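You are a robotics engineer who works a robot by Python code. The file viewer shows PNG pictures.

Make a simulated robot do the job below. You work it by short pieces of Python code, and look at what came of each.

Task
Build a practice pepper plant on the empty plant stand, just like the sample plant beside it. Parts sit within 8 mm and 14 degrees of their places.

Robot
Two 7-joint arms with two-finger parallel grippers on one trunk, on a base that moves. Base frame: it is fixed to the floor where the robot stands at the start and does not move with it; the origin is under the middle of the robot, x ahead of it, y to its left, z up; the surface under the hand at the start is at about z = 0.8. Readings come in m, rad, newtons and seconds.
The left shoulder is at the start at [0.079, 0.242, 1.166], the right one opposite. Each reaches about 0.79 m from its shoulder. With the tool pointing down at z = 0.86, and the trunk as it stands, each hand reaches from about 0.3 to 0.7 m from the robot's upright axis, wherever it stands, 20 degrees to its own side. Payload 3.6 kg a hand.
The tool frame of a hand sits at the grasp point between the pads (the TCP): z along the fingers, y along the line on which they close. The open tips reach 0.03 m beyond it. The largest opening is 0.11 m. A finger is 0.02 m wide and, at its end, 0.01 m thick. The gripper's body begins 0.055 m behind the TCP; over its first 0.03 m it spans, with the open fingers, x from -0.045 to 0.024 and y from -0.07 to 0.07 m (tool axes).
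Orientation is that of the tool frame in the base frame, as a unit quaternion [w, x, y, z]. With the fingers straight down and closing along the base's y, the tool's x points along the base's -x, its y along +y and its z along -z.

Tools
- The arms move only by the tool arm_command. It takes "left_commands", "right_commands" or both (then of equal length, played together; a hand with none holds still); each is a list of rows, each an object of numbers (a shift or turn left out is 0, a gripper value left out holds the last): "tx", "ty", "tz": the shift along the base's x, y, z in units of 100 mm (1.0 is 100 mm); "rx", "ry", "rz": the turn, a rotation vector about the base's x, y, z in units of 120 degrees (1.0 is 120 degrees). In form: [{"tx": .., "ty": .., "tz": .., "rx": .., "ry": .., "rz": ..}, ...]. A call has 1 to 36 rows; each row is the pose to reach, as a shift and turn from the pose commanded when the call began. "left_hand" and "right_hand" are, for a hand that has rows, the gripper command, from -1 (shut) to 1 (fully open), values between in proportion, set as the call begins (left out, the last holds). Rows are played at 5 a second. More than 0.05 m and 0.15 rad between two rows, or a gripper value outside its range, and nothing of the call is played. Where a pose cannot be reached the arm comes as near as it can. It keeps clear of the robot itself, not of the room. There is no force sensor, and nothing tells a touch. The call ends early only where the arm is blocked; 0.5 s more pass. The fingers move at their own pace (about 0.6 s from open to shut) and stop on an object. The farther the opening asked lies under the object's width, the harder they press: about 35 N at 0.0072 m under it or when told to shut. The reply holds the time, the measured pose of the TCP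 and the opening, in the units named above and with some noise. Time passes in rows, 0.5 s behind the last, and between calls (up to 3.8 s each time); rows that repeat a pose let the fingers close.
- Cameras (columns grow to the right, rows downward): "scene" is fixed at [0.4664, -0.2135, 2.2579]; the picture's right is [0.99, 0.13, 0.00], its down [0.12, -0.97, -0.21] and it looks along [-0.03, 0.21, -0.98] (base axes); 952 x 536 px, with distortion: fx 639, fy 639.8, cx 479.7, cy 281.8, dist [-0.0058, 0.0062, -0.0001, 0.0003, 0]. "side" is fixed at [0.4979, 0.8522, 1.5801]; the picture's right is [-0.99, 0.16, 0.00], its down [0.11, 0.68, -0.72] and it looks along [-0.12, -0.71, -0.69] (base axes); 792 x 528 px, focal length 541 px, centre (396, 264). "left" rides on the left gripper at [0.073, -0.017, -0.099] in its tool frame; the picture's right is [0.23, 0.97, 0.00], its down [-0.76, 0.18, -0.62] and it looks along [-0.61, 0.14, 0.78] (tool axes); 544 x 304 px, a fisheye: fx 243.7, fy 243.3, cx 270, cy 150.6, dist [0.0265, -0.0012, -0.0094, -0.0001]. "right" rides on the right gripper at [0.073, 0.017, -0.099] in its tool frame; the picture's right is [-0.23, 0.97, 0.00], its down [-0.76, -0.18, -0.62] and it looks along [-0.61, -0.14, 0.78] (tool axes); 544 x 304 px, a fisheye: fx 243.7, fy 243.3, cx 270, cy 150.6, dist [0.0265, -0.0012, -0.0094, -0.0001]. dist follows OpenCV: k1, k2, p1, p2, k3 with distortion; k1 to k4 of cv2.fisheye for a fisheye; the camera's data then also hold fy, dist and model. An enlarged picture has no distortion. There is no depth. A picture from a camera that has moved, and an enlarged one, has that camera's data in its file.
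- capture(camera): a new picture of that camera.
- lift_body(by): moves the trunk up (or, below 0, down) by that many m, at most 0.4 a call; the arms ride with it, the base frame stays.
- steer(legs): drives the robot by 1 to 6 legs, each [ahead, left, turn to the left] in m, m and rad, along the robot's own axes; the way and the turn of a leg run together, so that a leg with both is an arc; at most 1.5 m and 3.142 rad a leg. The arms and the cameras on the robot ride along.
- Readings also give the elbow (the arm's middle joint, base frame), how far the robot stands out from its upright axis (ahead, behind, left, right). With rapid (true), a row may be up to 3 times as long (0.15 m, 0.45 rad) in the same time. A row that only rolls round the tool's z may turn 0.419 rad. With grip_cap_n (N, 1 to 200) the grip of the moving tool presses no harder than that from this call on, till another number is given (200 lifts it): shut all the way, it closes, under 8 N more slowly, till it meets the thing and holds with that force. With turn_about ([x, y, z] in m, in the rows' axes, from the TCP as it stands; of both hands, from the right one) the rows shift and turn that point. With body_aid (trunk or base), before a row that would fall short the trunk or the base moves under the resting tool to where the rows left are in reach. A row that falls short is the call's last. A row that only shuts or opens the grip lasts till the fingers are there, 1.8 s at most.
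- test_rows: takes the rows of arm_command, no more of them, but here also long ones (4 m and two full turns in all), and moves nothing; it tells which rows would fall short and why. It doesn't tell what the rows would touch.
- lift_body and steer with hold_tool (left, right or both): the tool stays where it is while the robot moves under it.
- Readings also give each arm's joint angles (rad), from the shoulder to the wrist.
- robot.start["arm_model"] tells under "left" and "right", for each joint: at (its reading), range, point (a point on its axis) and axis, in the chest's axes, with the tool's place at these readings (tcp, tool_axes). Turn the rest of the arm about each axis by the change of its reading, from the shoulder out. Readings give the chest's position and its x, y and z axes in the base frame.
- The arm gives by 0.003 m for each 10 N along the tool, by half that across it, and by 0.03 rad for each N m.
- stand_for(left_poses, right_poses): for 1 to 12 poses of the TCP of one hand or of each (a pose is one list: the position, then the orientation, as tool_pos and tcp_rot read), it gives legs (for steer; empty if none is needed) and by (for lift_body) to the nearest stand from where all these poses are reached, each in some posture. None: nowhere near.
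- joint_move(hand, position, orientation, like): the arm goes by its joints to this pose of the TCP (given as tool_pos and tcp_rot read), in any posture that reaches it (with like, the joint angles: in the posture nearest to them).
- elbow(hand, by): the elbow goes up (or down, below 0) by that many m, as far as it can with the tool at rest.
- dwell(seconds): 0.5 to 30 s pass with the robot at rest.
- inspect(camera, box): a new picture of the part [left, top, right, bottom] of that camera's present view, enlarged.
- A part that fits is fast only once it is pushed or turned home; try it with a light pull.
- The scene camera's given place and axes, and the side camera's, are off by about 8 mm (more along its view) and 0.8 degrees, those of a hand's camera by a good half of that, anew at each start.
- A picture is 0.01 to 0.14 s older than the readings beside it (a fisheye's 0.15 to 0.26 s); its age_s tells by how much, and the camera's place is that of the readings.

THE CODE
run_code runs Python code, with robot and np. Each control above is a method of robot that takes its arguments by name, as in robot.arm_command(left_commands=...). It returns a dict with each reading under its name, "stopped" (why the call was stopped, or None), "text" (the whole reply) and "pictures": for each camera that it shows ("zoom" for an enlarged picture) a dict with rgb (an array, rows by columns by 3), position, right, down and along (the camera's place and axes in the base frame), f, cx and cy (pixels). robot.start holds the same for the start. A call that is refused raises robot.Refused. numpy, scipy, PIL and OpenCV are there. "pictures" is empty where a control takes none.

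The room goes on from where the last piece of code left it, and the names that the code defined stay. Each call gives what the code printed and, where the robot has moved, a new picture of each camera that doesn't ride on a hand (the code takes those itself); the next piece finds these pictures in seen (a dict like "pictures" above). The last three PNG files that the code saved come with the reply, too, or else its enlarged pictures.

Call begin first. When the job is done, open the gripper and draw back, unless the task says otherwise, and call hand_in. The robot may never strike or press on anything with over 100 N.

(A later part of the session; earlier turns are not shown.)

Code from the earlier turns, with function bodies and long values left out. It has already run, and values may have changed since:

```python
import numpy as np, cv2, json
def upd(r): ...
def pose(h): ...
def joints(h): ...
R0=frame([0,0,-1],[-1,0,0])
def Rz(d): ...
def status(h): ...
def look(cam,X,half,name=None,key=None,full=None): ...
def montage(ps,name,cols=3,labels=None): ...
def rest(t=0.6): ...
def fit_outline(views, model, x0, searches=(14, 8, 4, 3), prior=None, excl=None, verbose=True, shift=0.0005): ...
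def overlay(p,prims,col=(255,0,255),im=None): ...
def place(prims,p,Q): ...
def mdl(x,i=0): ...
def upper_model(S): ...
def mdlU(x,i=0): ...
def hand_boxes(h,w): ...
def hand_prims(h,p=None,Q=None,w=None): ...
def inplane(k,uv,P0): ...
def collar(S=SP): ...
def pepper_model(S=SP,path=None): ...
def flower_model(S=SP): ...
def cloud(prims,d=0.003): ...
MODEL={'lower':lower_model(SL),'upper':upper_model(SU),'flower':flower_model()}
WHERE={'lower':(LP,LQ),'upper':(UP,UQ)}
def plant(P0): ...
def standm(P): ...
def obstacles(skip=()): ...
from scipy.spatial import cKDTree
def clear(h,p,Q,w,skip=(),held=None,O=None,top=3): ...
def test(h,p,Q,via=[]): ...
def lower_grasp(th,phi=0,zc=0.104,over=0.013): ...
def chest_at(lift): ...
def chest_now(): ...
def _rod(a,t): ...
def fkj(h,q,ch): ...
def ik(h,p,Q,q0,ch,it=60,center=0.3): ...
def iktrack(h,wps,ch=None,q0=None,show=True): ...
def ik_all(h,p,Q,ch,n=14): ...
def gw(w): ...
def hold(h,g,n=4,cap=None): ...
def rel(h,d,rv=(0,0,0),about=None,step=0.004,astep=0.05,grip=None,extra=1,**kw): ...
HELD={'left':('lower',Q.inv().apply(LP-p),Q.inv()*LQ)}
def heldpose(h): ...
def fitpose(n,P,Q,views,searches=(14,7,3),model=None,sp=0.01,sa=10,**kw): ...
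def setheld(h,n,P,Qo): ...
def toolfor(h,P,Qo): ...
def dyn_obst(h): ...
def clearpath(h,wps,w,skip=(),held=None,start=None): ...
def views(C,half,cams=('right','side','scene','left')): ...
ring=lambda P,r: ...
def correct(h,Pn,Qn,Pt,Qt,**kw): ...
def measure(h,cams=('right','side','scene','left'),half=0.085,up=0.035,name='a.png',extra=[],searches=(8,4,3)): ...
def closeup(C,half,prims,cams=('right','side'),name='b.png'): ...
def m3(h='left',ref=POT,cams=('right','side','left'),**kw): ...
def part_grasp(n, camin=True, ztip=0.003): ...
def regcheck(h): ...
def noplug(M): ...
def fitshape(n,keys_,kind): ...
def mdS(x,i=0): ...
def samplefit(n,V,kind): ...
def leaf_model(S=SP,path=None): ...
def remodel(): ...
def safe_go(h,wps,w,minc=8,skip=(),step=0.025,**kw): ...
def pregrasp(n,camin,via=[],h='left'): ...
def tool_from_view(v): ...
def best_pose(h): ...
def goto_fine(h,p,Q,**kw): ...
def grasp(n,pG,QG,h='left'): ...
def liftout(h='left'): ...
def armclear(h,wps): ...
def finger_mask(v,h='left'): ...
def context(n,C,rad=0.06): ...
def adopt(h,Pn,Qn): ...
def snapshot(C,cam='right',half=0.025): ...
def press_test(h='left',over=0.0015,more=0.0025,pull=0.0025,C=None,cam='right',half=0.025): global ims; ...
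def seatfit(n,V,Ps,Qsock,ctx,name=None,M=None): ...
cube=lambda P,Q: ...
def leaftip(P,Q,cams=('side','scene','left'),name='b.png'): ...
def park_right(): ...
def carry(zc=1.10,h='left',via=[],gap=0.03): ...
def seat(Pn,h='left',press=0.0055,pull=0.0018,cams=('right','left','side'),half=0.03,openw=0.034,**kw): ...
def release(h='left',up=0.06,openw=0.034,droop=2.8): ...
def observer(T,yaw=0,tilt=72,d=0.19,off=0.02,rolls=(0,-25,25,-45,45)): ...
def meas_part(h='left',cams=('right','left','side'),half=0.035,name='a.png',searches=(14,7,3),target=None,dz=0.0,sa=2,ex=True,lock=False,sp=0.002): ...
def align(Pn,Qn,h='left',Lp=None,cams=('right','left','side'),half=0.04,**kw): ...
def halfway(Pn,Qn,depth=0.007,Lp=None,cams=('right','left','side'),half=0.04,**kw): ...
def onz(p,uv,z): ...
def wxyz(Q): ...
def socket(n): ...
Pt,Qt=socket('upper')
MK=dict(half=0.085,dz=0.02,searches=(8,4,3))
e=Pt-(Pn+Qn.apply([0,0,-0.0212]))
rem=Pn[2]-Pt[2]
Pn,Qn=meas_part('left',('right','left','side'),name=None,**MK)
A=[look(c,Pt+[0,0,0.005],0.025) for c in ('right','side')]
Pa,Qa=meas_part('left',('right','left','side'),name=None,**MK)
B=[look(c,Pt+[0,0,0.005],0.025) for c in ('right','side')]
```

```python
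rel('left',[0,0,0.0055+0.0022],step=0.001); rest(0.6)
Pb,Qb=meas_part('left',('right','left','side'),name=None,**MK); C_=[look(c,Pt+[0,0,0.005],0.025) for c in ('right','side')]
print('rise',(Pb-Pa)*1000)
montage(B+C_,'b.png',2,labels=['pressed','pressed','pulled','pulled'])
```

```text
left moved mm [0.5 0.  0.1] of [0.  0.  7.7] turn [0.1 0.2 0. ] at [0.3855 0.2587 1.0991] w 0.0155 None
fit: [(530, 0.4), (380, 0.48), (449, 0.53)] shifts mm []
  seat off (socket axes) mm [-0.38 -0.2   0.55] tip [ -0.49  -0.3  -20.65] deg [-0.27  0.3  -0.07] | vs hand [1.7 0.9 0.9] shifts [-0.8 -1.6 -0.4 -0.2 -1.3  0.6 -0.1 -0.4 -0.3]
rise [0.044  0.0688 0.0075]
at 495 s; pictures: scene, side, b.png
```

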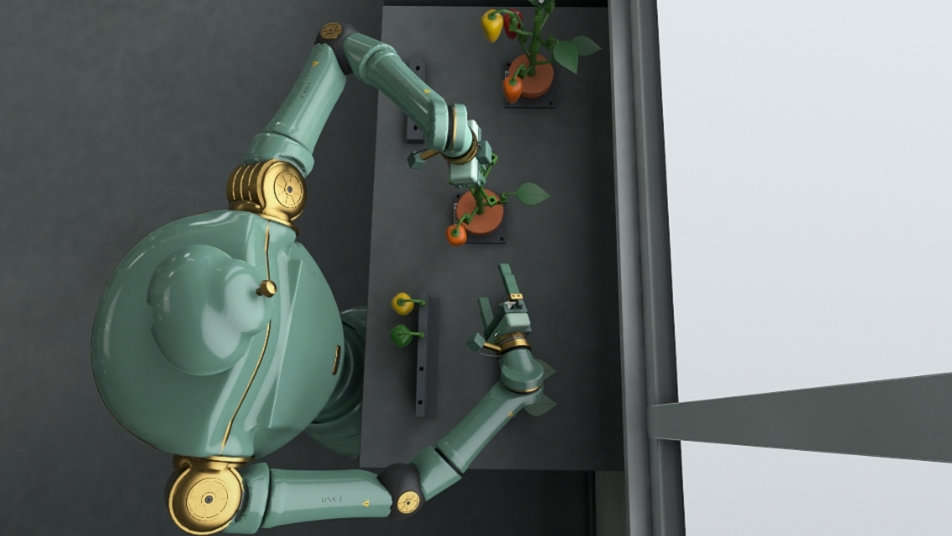

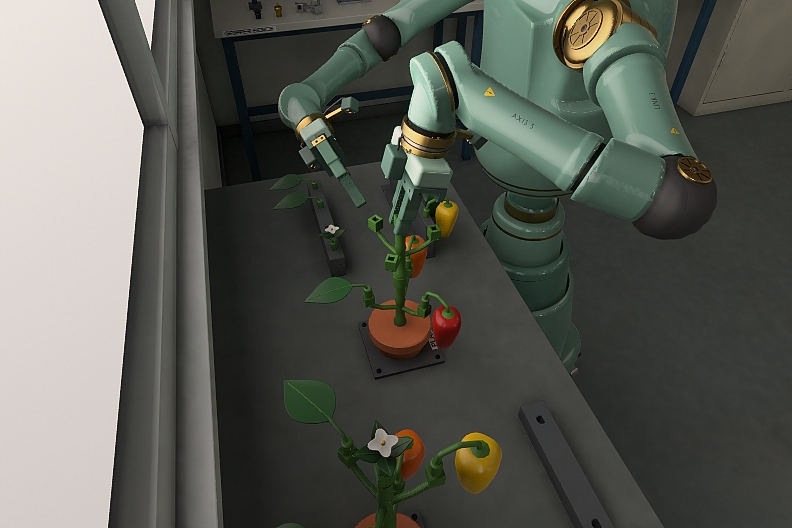

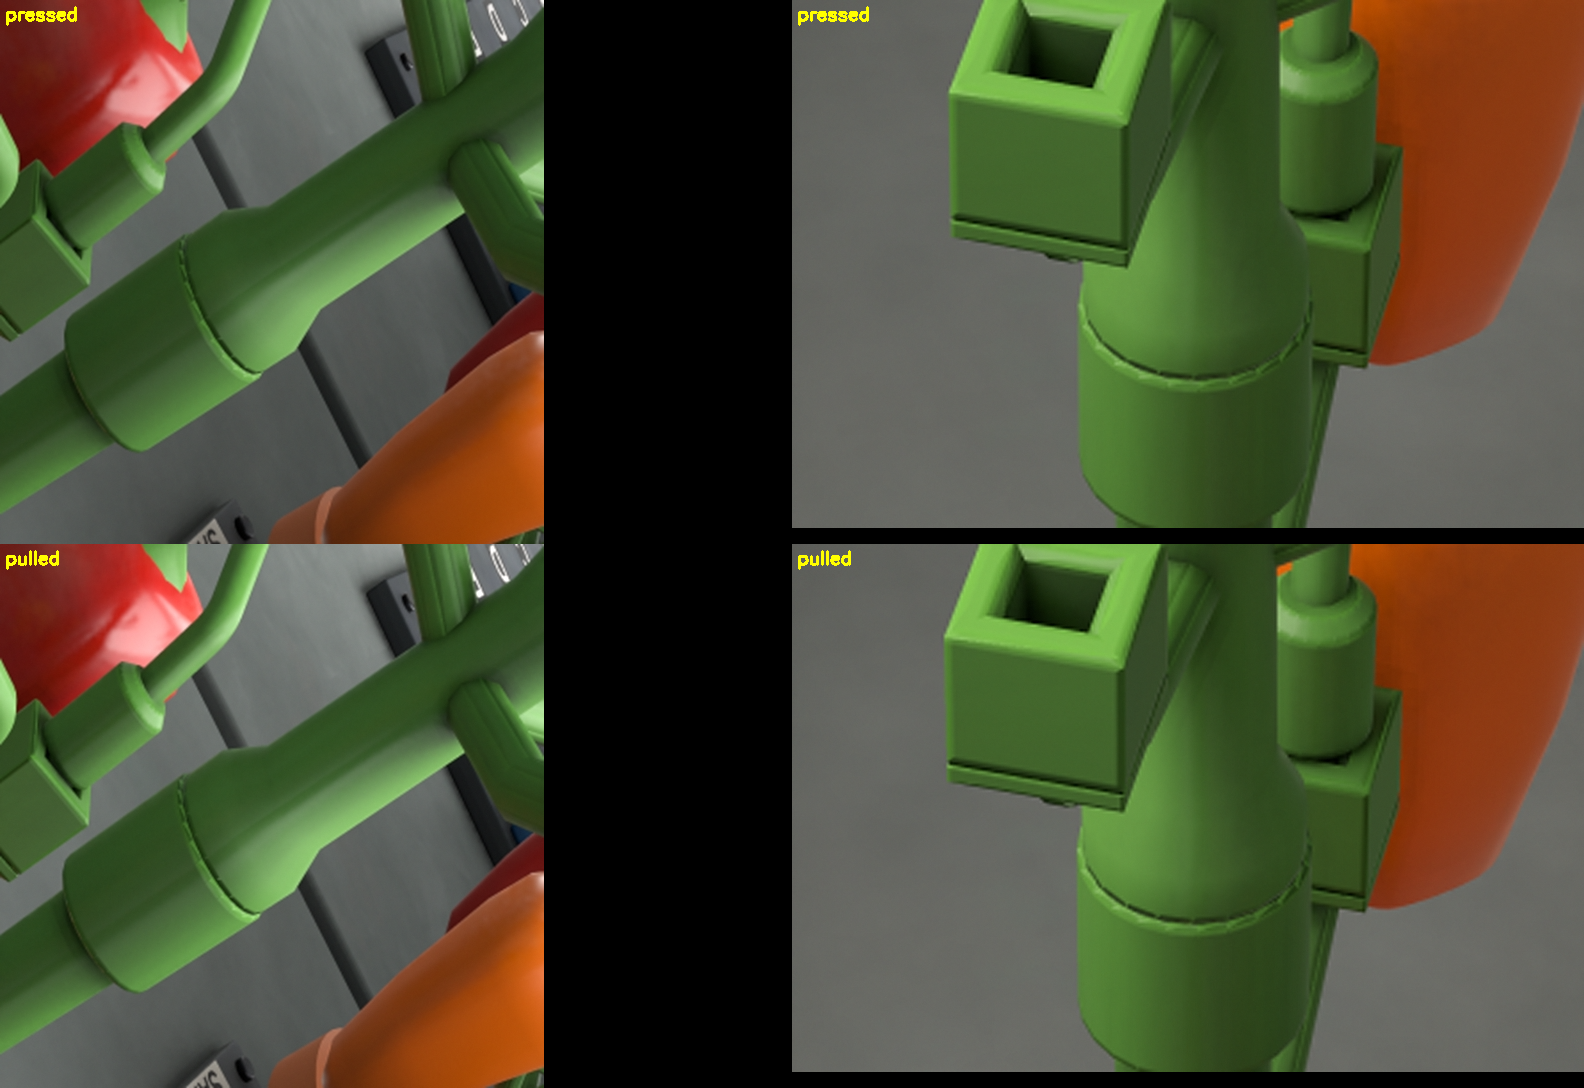

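```python
rel('left',[0,0,0.0013],step=0.001); rest(0.6)
Pb,Qb=meas_part('left',('right','left','side'),name=None,**MK); print('rise',(Pb-Pa)*1000)
rel('left',[0.0005,0,-0.0033],step=0.001); rest(0.4)
if Pb[2]-Pa[2]<0.0004:
    hold('left',gw(0.04),4); HELD['left']=None; WHERE['upper']=(Pb,Qt)
    rel('left',-pose('left')[1].apply([0,0,0.05]),step=0.006); rest(0.8)
    V=views(Pt+[0,0,0.05],0.08,('right','side','left','scene'))
    Pn,Qn,V=fitpose('upper',Pb,Qt,V,searches=(8,4,3))
    montage([overlay(v,place(MODEL['upper'],Pn,Qn)) for v in V],'a.png',2)
```

```text
left moved mm [0. 0. 0.] of [0.  0.  1.3] turn [0. 0. 0.] at [0.3855 0.2587 1.0991] w 0.0155 None
fit: [(531, 0.42), (378, 0.46), (450, 0.52)] shifts mm []
  seat off (socket axes) mm [-0.38 -0.2   0.56] tip [ -0.49  -0.3  -20.64] deg [-0.26  0.28 -0.06] | vs hand [1.7 0.9 1. ] shifts [-0.8 -1.6 -0.4 -0.2 -1.4  0.6 -0.1 -0.4 -0.2]
rise [0.0415 0.0652 0.0191]
left moved mm [0.1 0.  0. ] of [ 0.5  0.  -3.3] turn [0. 0. 0.] at [0.3856 0.2587 1.0991] w 0.0155 None
Traceback (most recent call last):
  File "code100", line 3, in <module>
    rel('left',[0.0005,0,-0.0033],step=0.001); rest(0.4)
                                               ~~~~^^^^^
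  File "code15", line 2, in rest
    def rest(t=0.6): return upd(robot.dwell(seconds=t))
                                ~~~~~~~~~~~^^^^^^^^^^^
Refused: 0.4 is not a number from 0.5 to 30
at 497 s; pictures: scene, side, 1280_zoom.png, 1282_zoom.png, 1284_zoom.png
```

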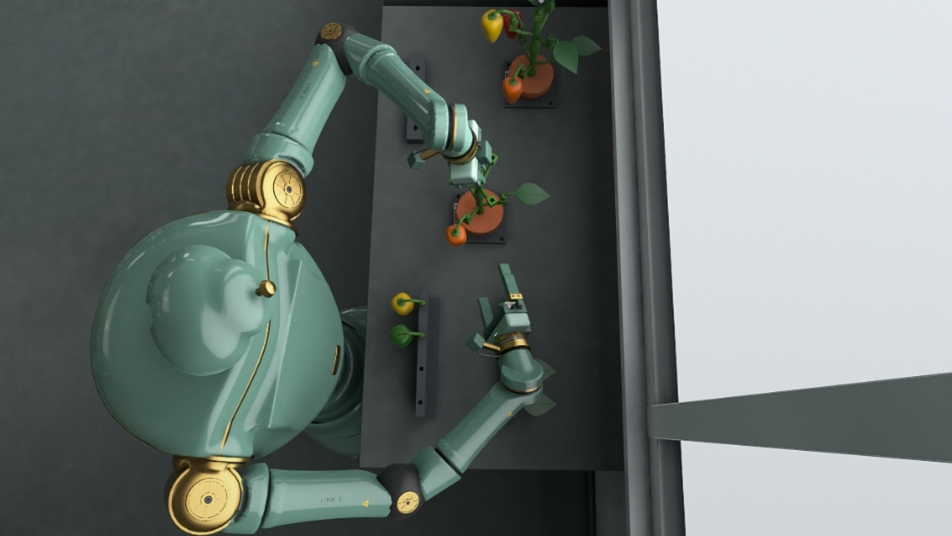

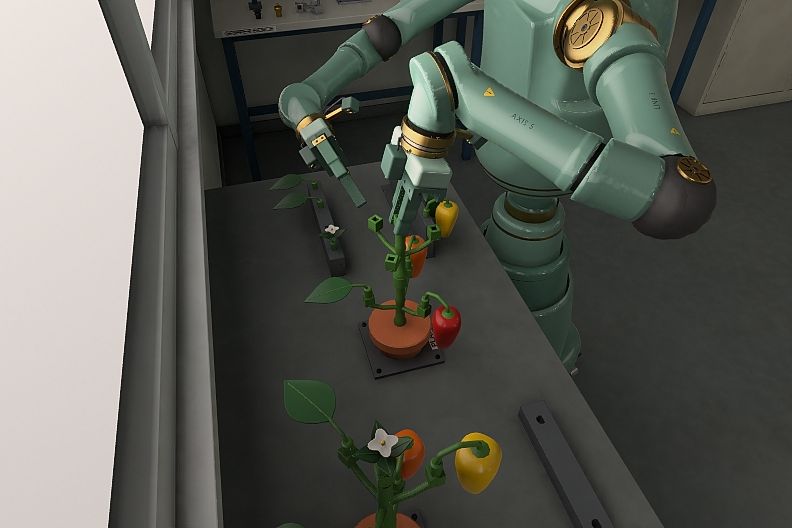

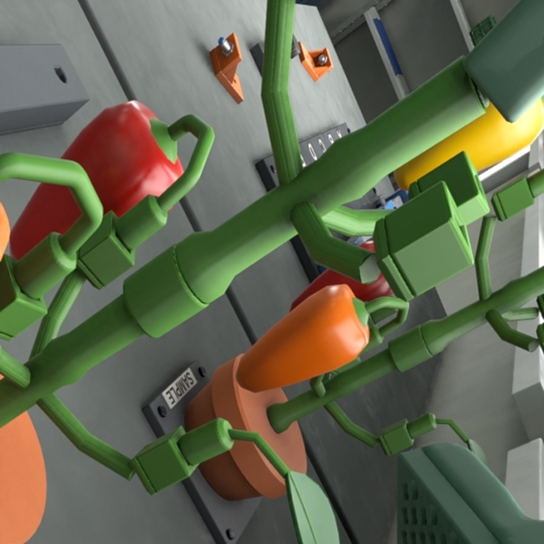

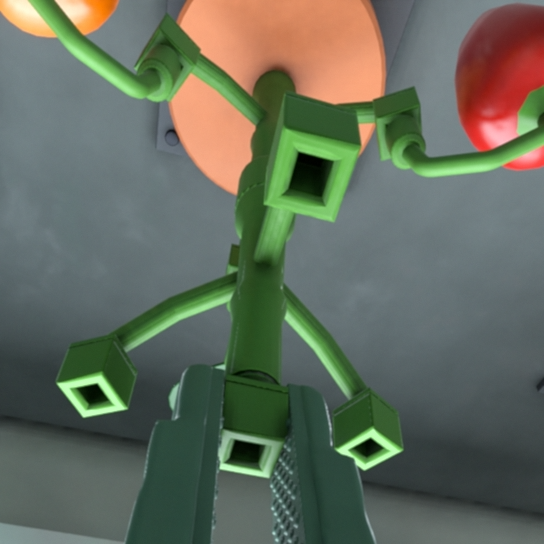

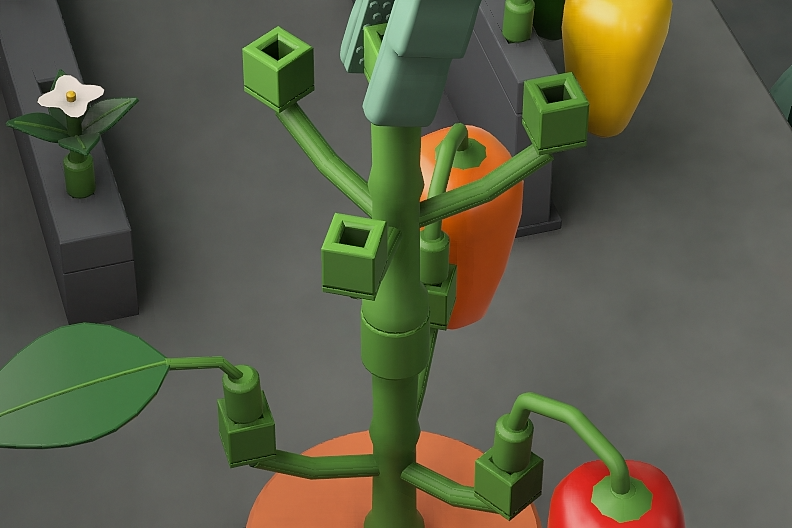

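```python
hold('left',gw(0.04),4); HELD['left']=None; WHERE['upper']=(Pb,Qt)
rel('left',-pose('left')[1].apply([0,0,0.05]),step=0.006); rest(0.8)
V=views(Pt+[0,0,0.05],0.08,('right','side','left'))
Pn,Qn,V=fitpose('upper',Pb,Qt,V,searches=(8,4,3))
montage([overlay(v,place(MODEL['upper'],Pn,Qn)) for v in V],'a.png',2)
print(Pt,Qt.as_euler('ZYX',degrees=True))
```

```text
left width 0.0404 pos [0.3876, 0.2583, 1.0984] None
left moved mm [-13.7  -2.1  48.3] of [-12.7  -1.7  48.3] turn [0. 0. 0.] at [0.3739 0.2562 1.1467] w 0.0404 None
fit: [(305, 0.44), (279, 0.38), (253, 0.32)] shifts mm [ 0.8  0.6  0.5 -0.7  0.3 -1.4]
  change mm [ 0.  -0.5 -0.1] deg [-0.09 -0.44  0.02] -> [0.3898 0.26   0.976 ] ZYX [-173.56    0.28    0.25]
[0.3894 0.2603 0.9755] [-173.5822   -0.1427    0.116 ]
at 501 s; pictures: scene, side, a.png
```

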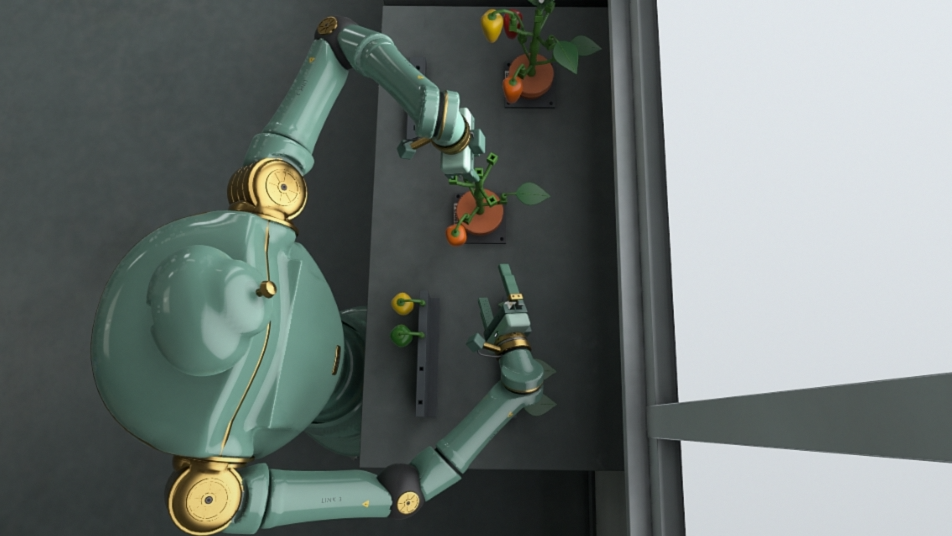

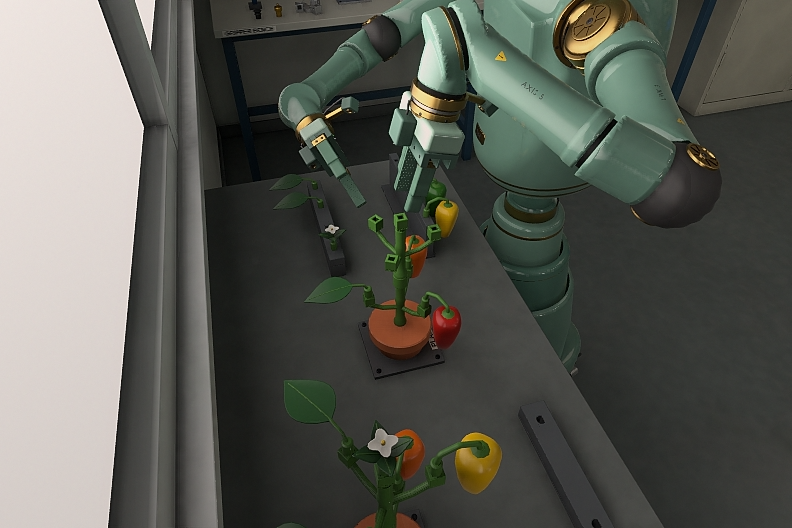

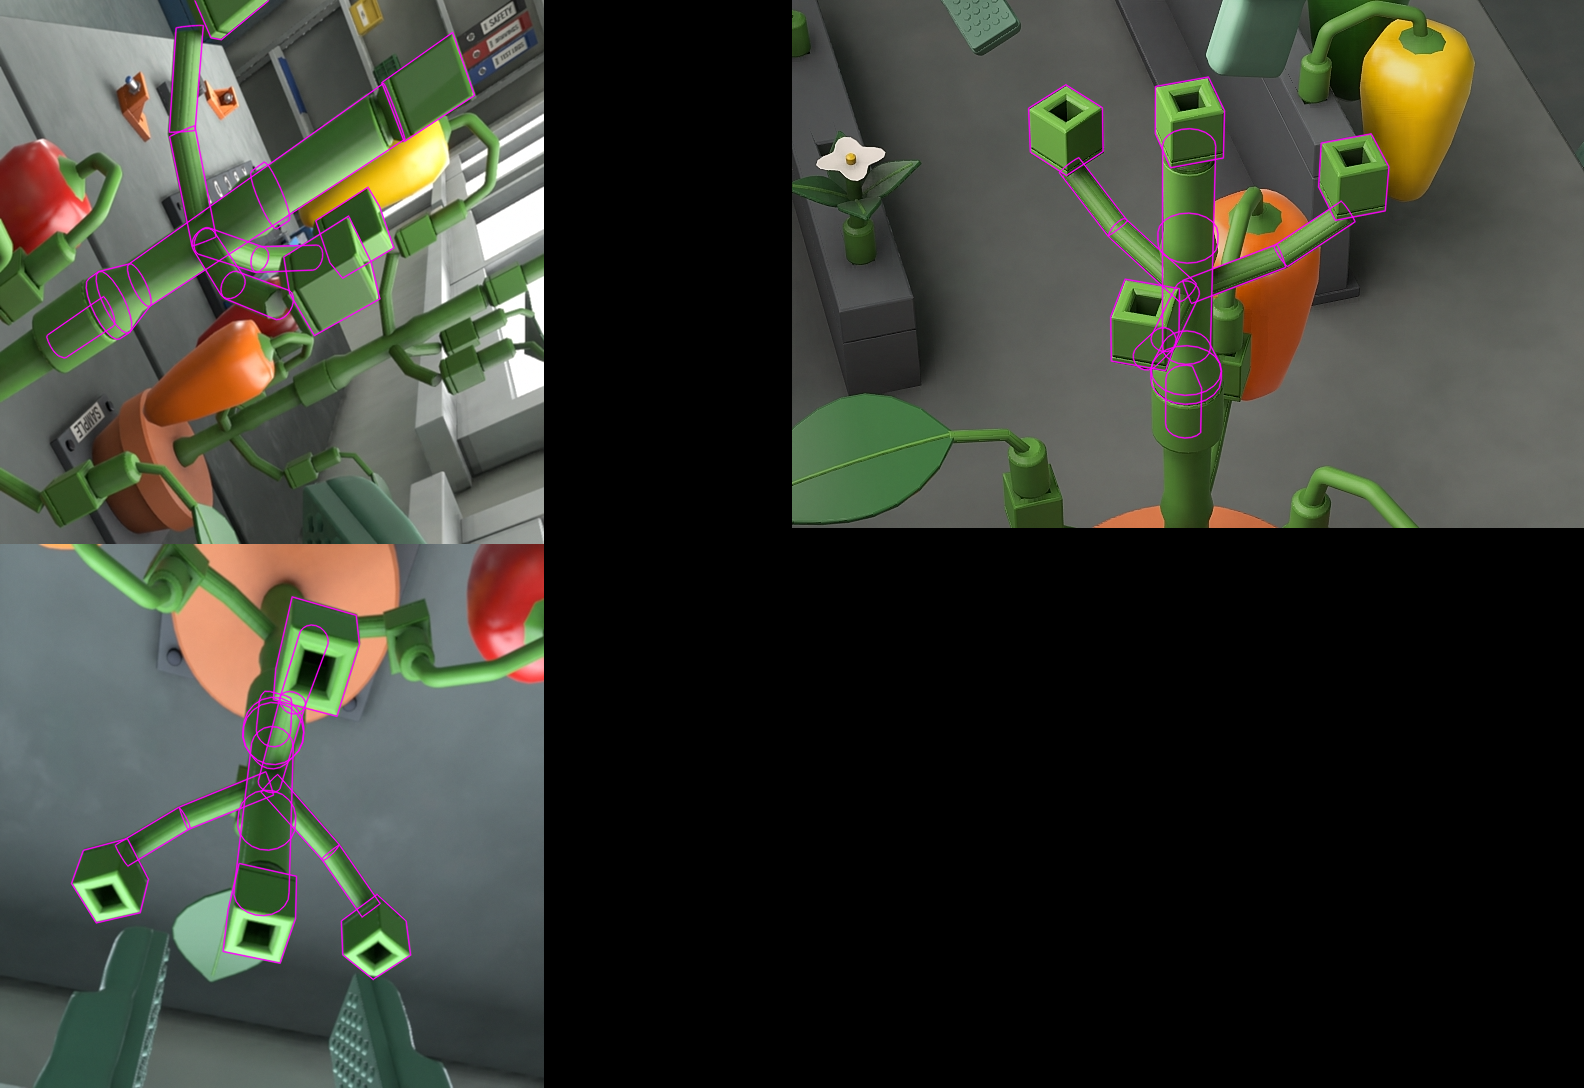

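```python
WHERE['upper']=(Pn,Qn)
ch=chest_now(); print(ch)
for n in ('yellow','leaf2','leaf3'):
    for camin in (True,False):
        P,Qo=WHERE[n]; ps,Qs=part_grasp(n,camin,0.0035); Ps,Qsock=socket(n)
        a=(P+Qo.apply(ps),Qo*Qs); b=(Ps+Qsock.apply(ps),Qsock*Qs)
        print(n,'camin',camin,'pick',np.round(a[0],3),'yaw',round((a[1]*R0.inv()).as_euler('ZYX',degrees=True)[0]),'put',np.round(b[0],3),'yaw',round((b[1]*R0.inv()).as_euler('ZYX',degrees=True)[0]),clear('left',*b,0.034)[:2])
        for nm,(p,Q) in (('pick',a),('put',b)):
            for q,m,el in ik_all('left',p,Q,ch,n=10): print('    ',nm,np.round(q,2),round(m,2),np.round(el,2))
```

```text
(array([ 0.0348, -0.127 ,  1.2547]), array([[ 0.9956,  0.    ,  0.0938],
       [-0.0001,  1.    ,  0.0002],
       [-0.0938, -0.0002,  0.9956]]))
yellow camin True pick [0.294 0.023 0.924] yaw -174 put [0.338 0.255 1.09 ] yaw -174 [(9.7, 'upper', 'tip+'), (84.3, 'red', 'tip-')]
     pick [ 1.64  0.65 -2.13  2.35 -2.47  1.43  1.51] 0.16 [0.32 0.28 1.23]
     pick [ 1.78  0.57 -2.28  2.35  1.45 -1.27 -0.79] 0.16 [0.33 0.26 1.27]
     pick [ 0.47  0.57 -0.87  2.35  2.66  2.72  0.13] 0.14 [0.17 0.27 1.  ]
     put [ 1.77  1.51 -1.58  2.23 -2.17  2.    0.17] 0.28 [0.1  0.42 1.26]
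     put [ 1.08  1.49 -0.87  2.23  2.32 -2.08 -1.59] 0.28 [0.1  0.42 1.24]
yellow camin False pick [0.294 0.023 0.924] yaw 6 put [0.338 0.255 1.09 ] yaw 6 [(9.7, 'upper', 'tip-'), (84.3, 'red', 'tip+')]
     pick [ 1.66  0.64 -2.15  2.35 -2.46  1.41 -1.61] 0.16 [0.32 0.28 1.24]
     pick [ 1.    0.76 -1.45  2.35  1.63 -2.04  2.33] 0.16 [0.25 0.31 1.11]
     put [ 1.91  1.51 -1.73  2.23  2.29 -1.99  1.49] 0.28 [0.1  0.42 1.26]
     put [ 0.47  1.27 -0.12  2.23 -2.65  2.54  2.96] 0.04 [0.12 0.41 1.17]
     put [ 1.8   1.51 -1.62  2.23 -2.17  2.   -2.97] 0.04 [0.1  0.42 1.26]
leaf2 camin True pick [ 0.502 -0.095  0.883] yaw 7 put [0.41  0.308 1.09 ] yaw 66 [(9.7, 'upper', 'tip+'), (84.4, 'red', 'tip+')]
     pick [ 1.42  0.14 -1.79  1.17  1.92 -1.5   1.61] 0.54 [0.36 0.13 1.17]
     pick [ 1.43  0.14 -1.82  1.17 -2.06  1.47 -2.39] 0.54 [0.36 0.13 1.17]
     put [ 1.8   1.38 -1.64  1.86 -2.18  1.98 -2.15] 0.65 [0.14 0.42 1.26]
     put [ 1.66  1.38 -1.47  1.86  2.27 -2.02  2.32] 0.59 [0.14 0.42 1.26]
     put [ 1.44 -0.34  1.23  1.86 -0.52 -2.41  0.61] 0.07 [0.35 0.04 1.2 ]
leaf2 camin False pick [ 0.502 -0.095  0.883] yaw -174 put [0.41  0.308 1.09 ] yaw -114 [(9.7, 'upper', 'tip-'), (84.4, 'red', 'tip-')]
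     pick [ 1.24  0.15 -1.49  1.17  1.76 -1.74 -1.48] 0.56 [0.34 0.13 1.13]
     pick [ 1.43  0.14 -1.81  1.17 -2.07  1.48  0.74] 0.54 [0.36 0.13 1.17]
     pick [ 0.75 -0.18 -0.48  1.17  2.44  2.38 -0.25] 0.22 [0.26 0.05 1.03]
     put [ 1.82  1.38 -1.66  1.86 -2.17  1.97  0.99] 0.65 [0.14 0.42 1.26]
     put [ 1.92  1.38 -1.78  1.86  2.26 -1.95 -0.87] 0.6 [0.14 0.42 1.27]
     put [ 1.4  -0.32  1.18  1.86 -0.41 -2.5  -2.46] 0.08 [0.35 0.04 1.18]
leaf3 camin True pick [ 0.51  -0.164  0.883] yaw 7 put [0.42  0.219 1.091] yaw -54 [(9.7, 'upper', 'tip-'), (84.6, 'orange', 'tip-')]
     pick [ 1.3  -0.1  -1.58  0.85  1.81 -1.65  1.59] 0.3 [0.34 0.05 1.14]
     pick [ 1.32 -0.1  -1.62  0.85 -2.27  1.62 -2.53] 0.3 [0.34 0.05 1.15]
     put [ 1.76  1.21 -1.59  1.97 -2.16  1.97  2.32] 0.54 [0.19 0.4  1.27]
     put [ 1.95  1.2  -1.82  1.97  2.26 -1.87  0.41] 0.54 [0.19 0.4  1.28]
leaf3 camin False pick [ 0.51  -0.164  0.883] yaw -174 put [0.42  0.219 1.091] yaw 126 [(9.7, 'upper', 'tip+'), (84.6, 'orange', 'tip+')]
     pick [ 1.33 -0.1  -1.64  0.85  1.86 -1.61 -1.56] 0.3 [0.34 0.05 1.15]
     pick [ 1.41 -0.11 -1.84  0.85 -2.    1.49  0.68] 0.29 [0.35 0.05 1.17]
     pick [ 0.88 -0.35 -0.48  0.85  2.55  2.14 -0.03] 0.05 [ 0.28 -0.    1.07]
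     put [ 1.8   1.21 -1.64  1.97 -2.14  1.95 -0.81] 0.54 [0.19 0.4  1.27]
     put [ 2.39 -0.4   2.39  1.97  0.73  1.12 -2.36] 0.0 [0.29 0.01 1.43]
at 501 s; pictures: none, as the robot has not moved
```

```python
park_right()
via=[(np.array([0.37,0.25,1.19]),Rz(0)*R0),(np.array([0.37,0.18,1.19]),Rz(-85)*R0),(np.array([0.35,0.10,1.15]),Rz(-173.5)*R0)]
P,Qo=WHERE['yellow']; ps,Qs=part_grasp('yellow',True,0.0035)
iktrack('left',via+[(P+Qo.apply(ps)+[0,0,0.09],Qo*Qs),(P+Qo.apply(ps),Qo*Qs)])
pG,QG=pregrasp('yellow',True,via=via)
```

```text
clear [(56.8, 'flower', 'tip-'), (121.9, 'flower', 'tip-'), (207.5, 'prack', 'tip-')] every row is in reach
right at [ 0.3978 -0.5     1.1297] err mm [-2.2  0.  -0.3] deg [ 0.0202 -0.0463 -0.0279] w 0.1099 stopped None
   q [ 2.13  1.34 -1.67  2.03  2.7  -2.33  1.59] err 0.0 margin 0.17 elbow [0.15 0.41 1.3 ]
   q [ 2.23  1.18 -1.78  2.11  2.66 -2.14  0.2 ] err 0.0 margin 0.21 elbow [0.18 0.39 1.33]
   q [ 2.04  1.01 -1.67  2.26  2.51 -1.97 -1.13] err 0.0 margin 0.25 elbow [0.23 0.36 1.32]
   q [ 1.6   0.76 -1.72  2.47  1.91 -1.81 -0.74] err 0.0 margin 0.04 elbow [0.3  0.31 1.23]
   q [ 1.24  0.76 -1.7   2.35  1.58 -1.82 -0.82] err 0.0 margin 0.16 elbow [0.28 0.31 1.15]
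clear [(38.7, 'upper', 'tip+'), (70.4, 'upper', 'tip+'), (95.3, 'upper', 'tip+'), (60.7, 'yellow', 'tip+'), (13.9, 'yellow', 'tip+')] every row is in reach
left at [0.3506 0.1003 1.1489] err mm [ 0.6  0.3 -1.1] deg [0.2224 0.1274 0.1521] w 0.0341 stopped None
left at [0.2913 0.0228 0.945 ] err mm [-1.9575 -0.2581 -0.6337] deg [-0.2846  0.0287  0.3742] w 0.0341 stopped None
left pos [0.2914 0.0228 0.9449] z [ 0.048   0.0009 -0.9988] x [0.9916 0.1198 0.0478] w 0.0341 q [ 1.012  0.766 -1.375  2.402  1.744 -2.133 -0.745] elb [0.2523, 0.3079, 1.1076] stopped None
at 516 s; pictures: scene, side, a.png
```

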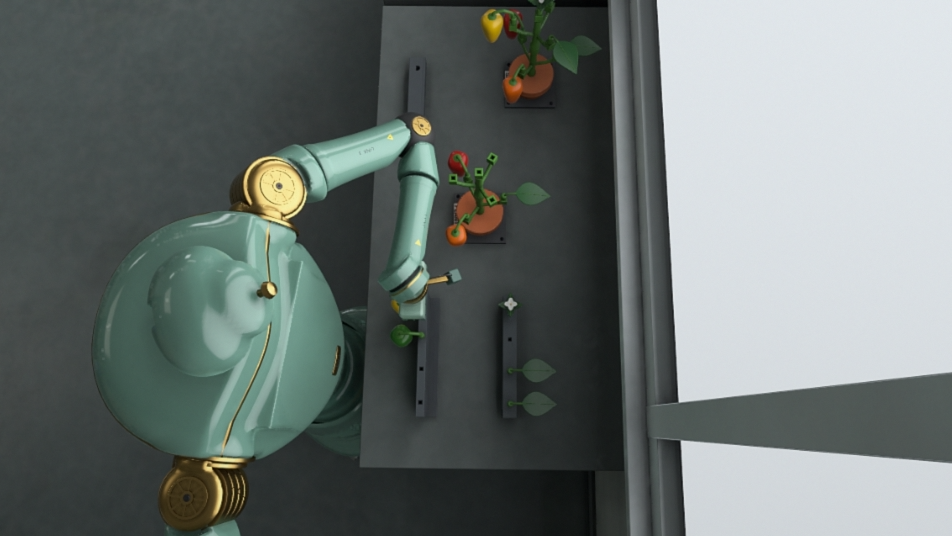

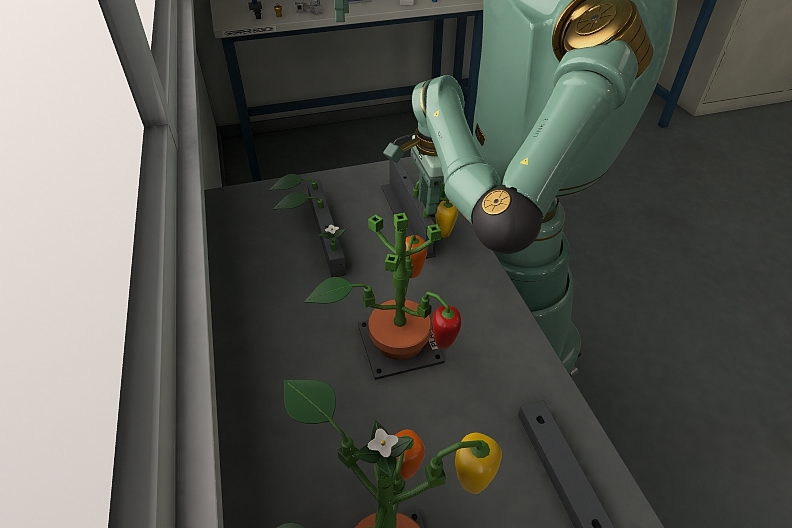

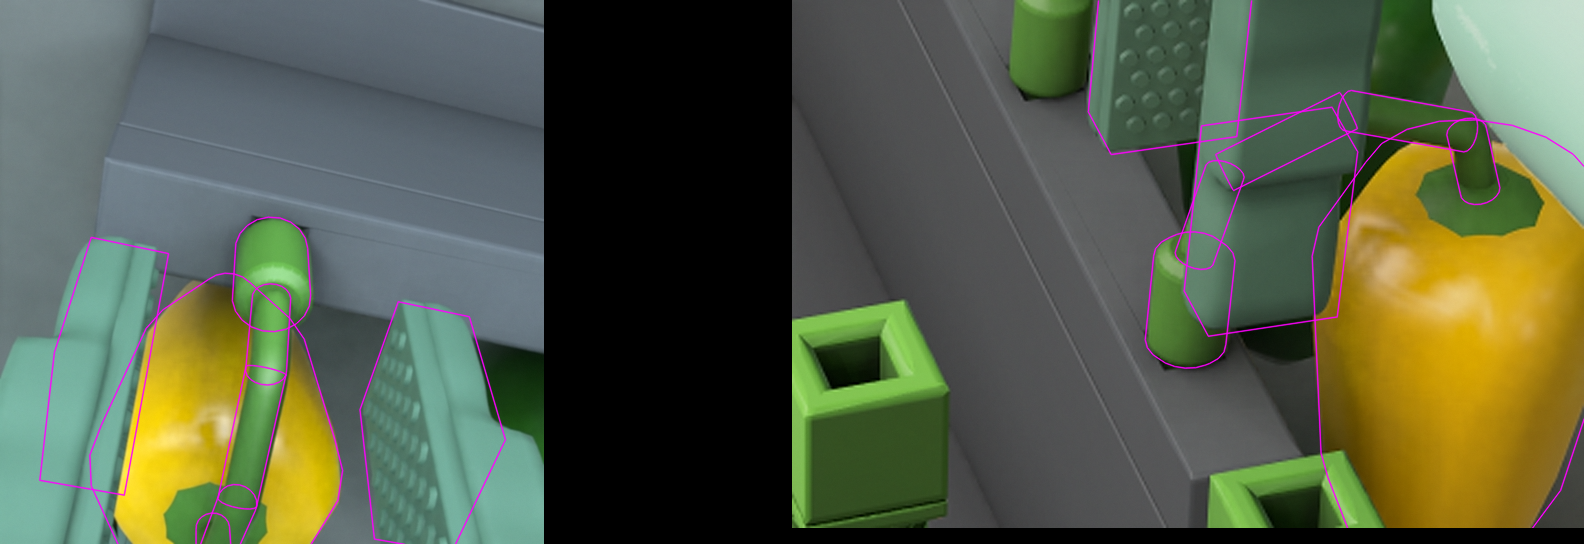

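```python
def armnow(h):
    O=obstacles(); pts=fkj(h,joints(h),chest_now())[2]; seg=np.r_[np.linspace(pts[1],pts[3],12),np.linspace(pts[3],pts[5],12)]
    return sorted((round(float((cKDTree(X).query(seg)[0].min()-0.06)*1000)),n) for n,X in O.items())[:2]
print(armnow('left'))
rel('left',[0,0,0.02],step=0.005)
r=upd(robot.elbow(hand='left',by=0.12)); rest(0.5); status('left'); print(armnow('left'))
```

```text
[(31, 'upper'), (94, 'red')]
left moved mm [ 1.8 -0.9 21.3] of [ 0.  0. 20.] turn [0. 0. 0.] at [0.2932 0.0219 0.9662] w 0.0341 None
left pos [0.2936 0.022  0.9661] z [ 0.048   0.0009 -0.9988] x [0.9916 0.1198 0.0478] w 0.0341 q [ 1.682  0.71  -1.988  2.435  1.674 -1.562 -0.787] elb [0.3086, 0.2961, 1.243] stopped None
[(94, 'upper'), (164, 'orange')]
at 519 s; pictures: scene, side
```

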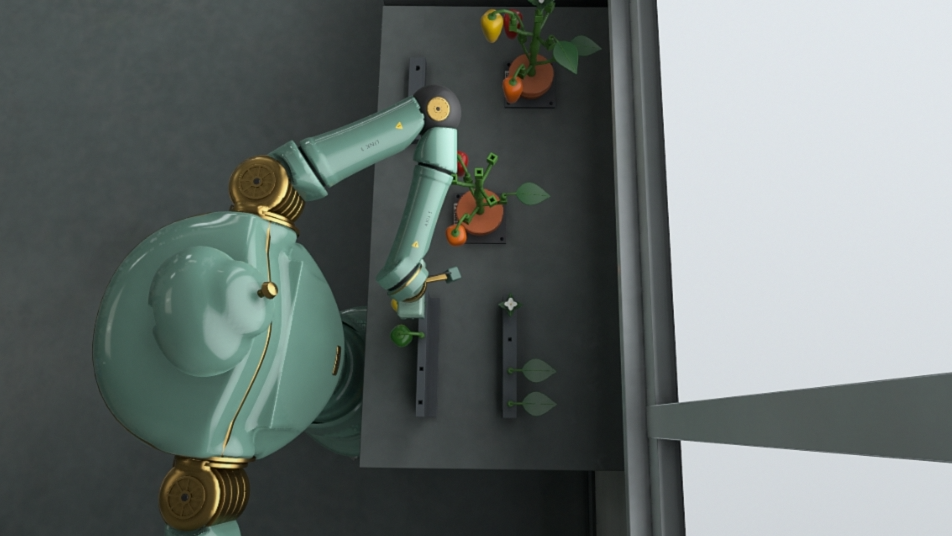

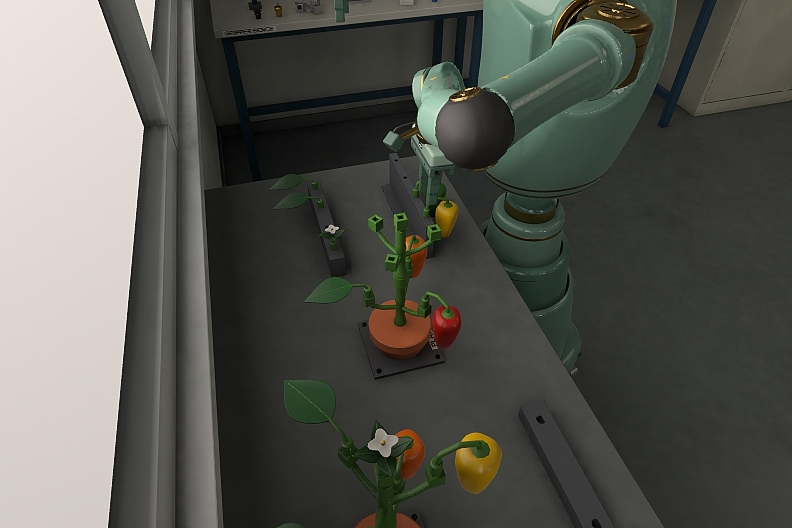

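```python
P,Qo=WHERE['yellow']; goto_fine('left',pG+Qo.apply([0,0,0.02]),QG,step=0.005); print(armnow('left'))
grasp('yellow',pG,QG); print(armnow('left'))
w=robot.dwell(seconds=0.5)['left_gripper_width']; print(w)
if 0.009<w<0.0135: liftout(); rel('left',[0,0,0.04],step=0.01); status('left'); print(armnow('left'))
```

```text
left moved mm [ -1.8   2.4 -22. ] of [  0.5   0.5 -22.5] turn [ 0.6 -0.2 -0.7] at [0.2918 0.0244 0.9441] w 0.0341 None
[(80, 'upper'), (142, 'yellow')]
left moved mm [  2.6  -1.8 -19.5] of [  2.5  -0.7 -21.7] turn [-0.1  0.1  0.3] at [0.2944 0.0226 0.9246] w 0.0341 None
tool err mm [ 0.5 -2.   0.9]
left moved mm [-1.2  1.8 -1. ] of [-0.5  2.  -0.9] turn [-0.1  0.3  0.3] at [0.2934 0.0244 0.9239] w 0.0341 None
tool err mm [-0.4  0.9  0.2]
left width 0.0115 pos [0.2957, 0.0229, 0.9231] None
left width 0.0107 pos [0.2958, 0.0228, 0.923] None
[(68, 'upper'), (122, 'yellow')]
0.0107
left moved mm [-2.5  3.3 23.1] of [-1.2 -0.1 24. ] turn [ 0.2 -0.1 -0.1] at [0.2932 0.0261 0.9461] w 0.0107 None
left moved mm [ 0.3 -0.2 41.2] of [ 0.  0. 40.] turn [0. 0. 0.] at [0.2935 0.0259 0.9873] w 0.0107 None
left moved mm [ 0.  -0.1 38.9] of [ 0.  0. 40.] turn [0. 0. 0.] at [0.2935 0.0258 1.0262] w 0.0107 None
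left pos [0.2935 0.0258 1.0262] z [ 0.0458  0.0047 -0.9989] x [0.992  0.1177 0.046 ] w 0.0107 q [ 1.862  0.737 -1.92   2.487  1.915 -1.595 -0.801] elb [0.3023, 0.3044, 1.2873] stopped None
[(140, 'upper'), (215, 'orange')]
at 534 s; pictures: scene, side, a.png
```

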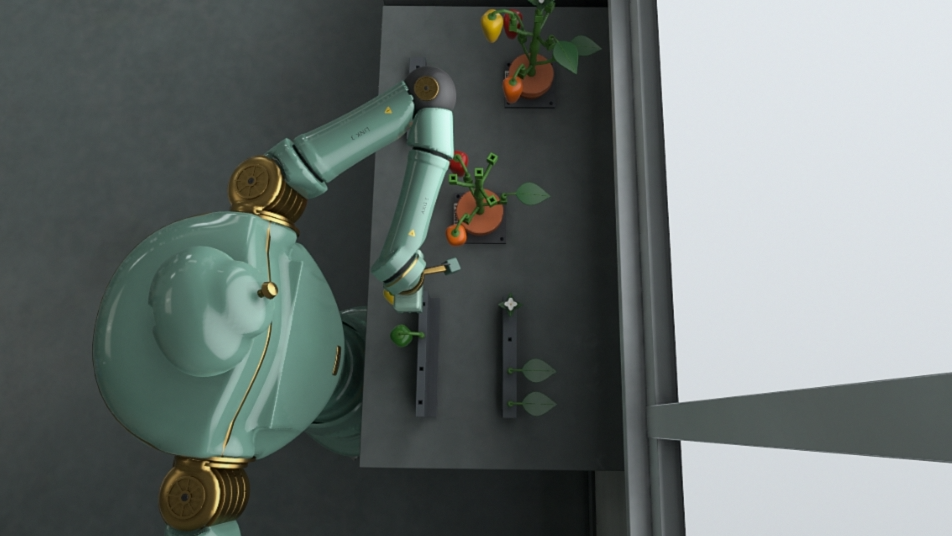

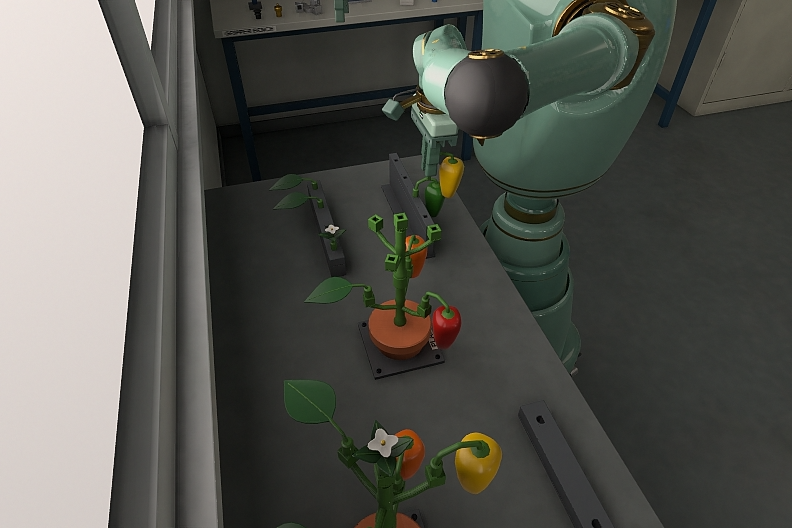

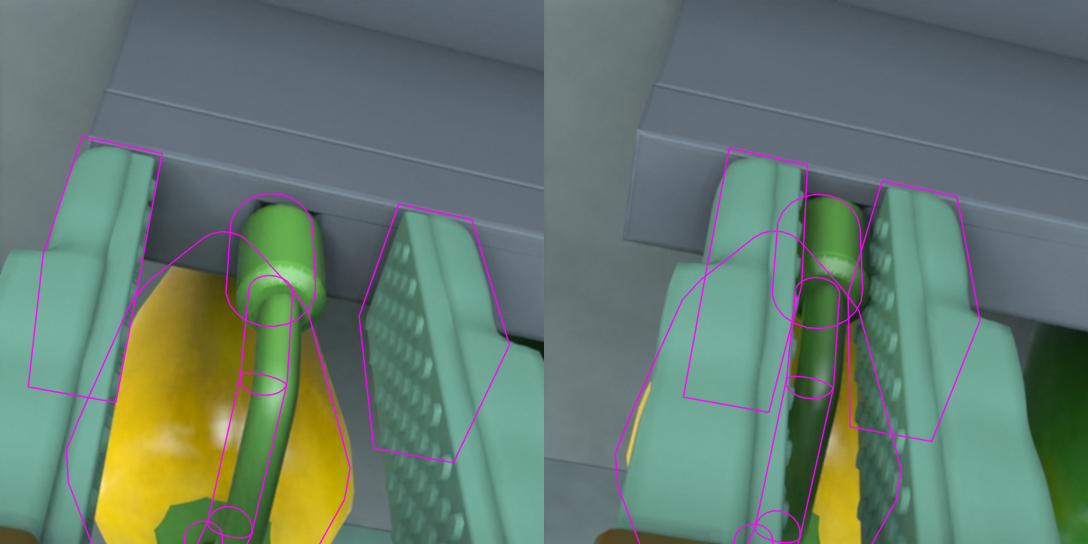

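```python
p,Q=pose('left'); rel('left',[0.03,0.02,0.03],step=0.01)
Ps,Qsock=carry(zc=1.17,via=[(np.array([0.345,0.12,1.17]),Q)]); print(armnow('left'))
observer(Ps+[0,0,0.01],yaw=0,d=0.2,off=0.02)
Pn,Qn=meas_part(half=0.045)
```

```text
left moved mm [28.3 21.1 29.9] of [30. 20. 30.] turn [-0.   0.1  0. ] at [0.3218 0.0469 1.0561] w 0.0107 None
clear [(81.1, 'prack', 'HELD'), (119.0, 'orange', 'HELD'), (36.1, 'upper', 'HELD'), (15.7, 'upper', 'HELD')] every row is in reach
left at [0.3382 0.2547 1.1205] err mm [ 0.9647 -0.8368  0.3905] deg [ 0.0563 -0.3803  0.2294] w 0.0107 stopped None
left pos [0.3382 0.2547 1.1205] z [ 0.0061 -0.0016 -1.    ] x [0.9923 0.1238 0.0059] w 0.0107 q [ 2.128  1.487 -1.829  2.217  2.442 -2.108 -1.562] elb [0.1052, 0.4258, 1.2664] stopped None
[(165, 'upper'), (262, 'red')]
roll 0 [0.3578 0.0643 1.1282] [(366, 0.48, [0.26, -0.61, 1.23]), (276, 0.44, [0.34, -0.47, 1.18]), (214, 0.61, [0.35, -0.4, 1.15])]
clear [(202.5, 'prack', 'tip-'), (141.9, 'other', 'tip+'), (71.8, 'other', 'tip+')] every row is in reach
right pos [0.3581 0.0652 1.1295] z [ 0.0007  0.9512 -0.3087] x [-1.      0.0021  0.004 ] w 0.1099 q [ 1.248  0.188 -1.349  1.89  -2.171  0.653 -1.662] elb [0.3429, -0.3991, 1.1276] stopped None
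fit: [(242, 0.82), (122, 0.31), (279, 0.54)] shifts mm []
  seat off (socket axes) mm [-0.67  0.92 31.33] tip [-1.08  0.89 17.04] deg [ -0.29   1.62 -10.04] | vs hand [0.3 2.3 0.4] shifts [-0.4 -1.4  0.5 -0.6 -1.6  2.1  0.   0.9  0.5]
at 544 s; pictures: scene, side, a.png
```

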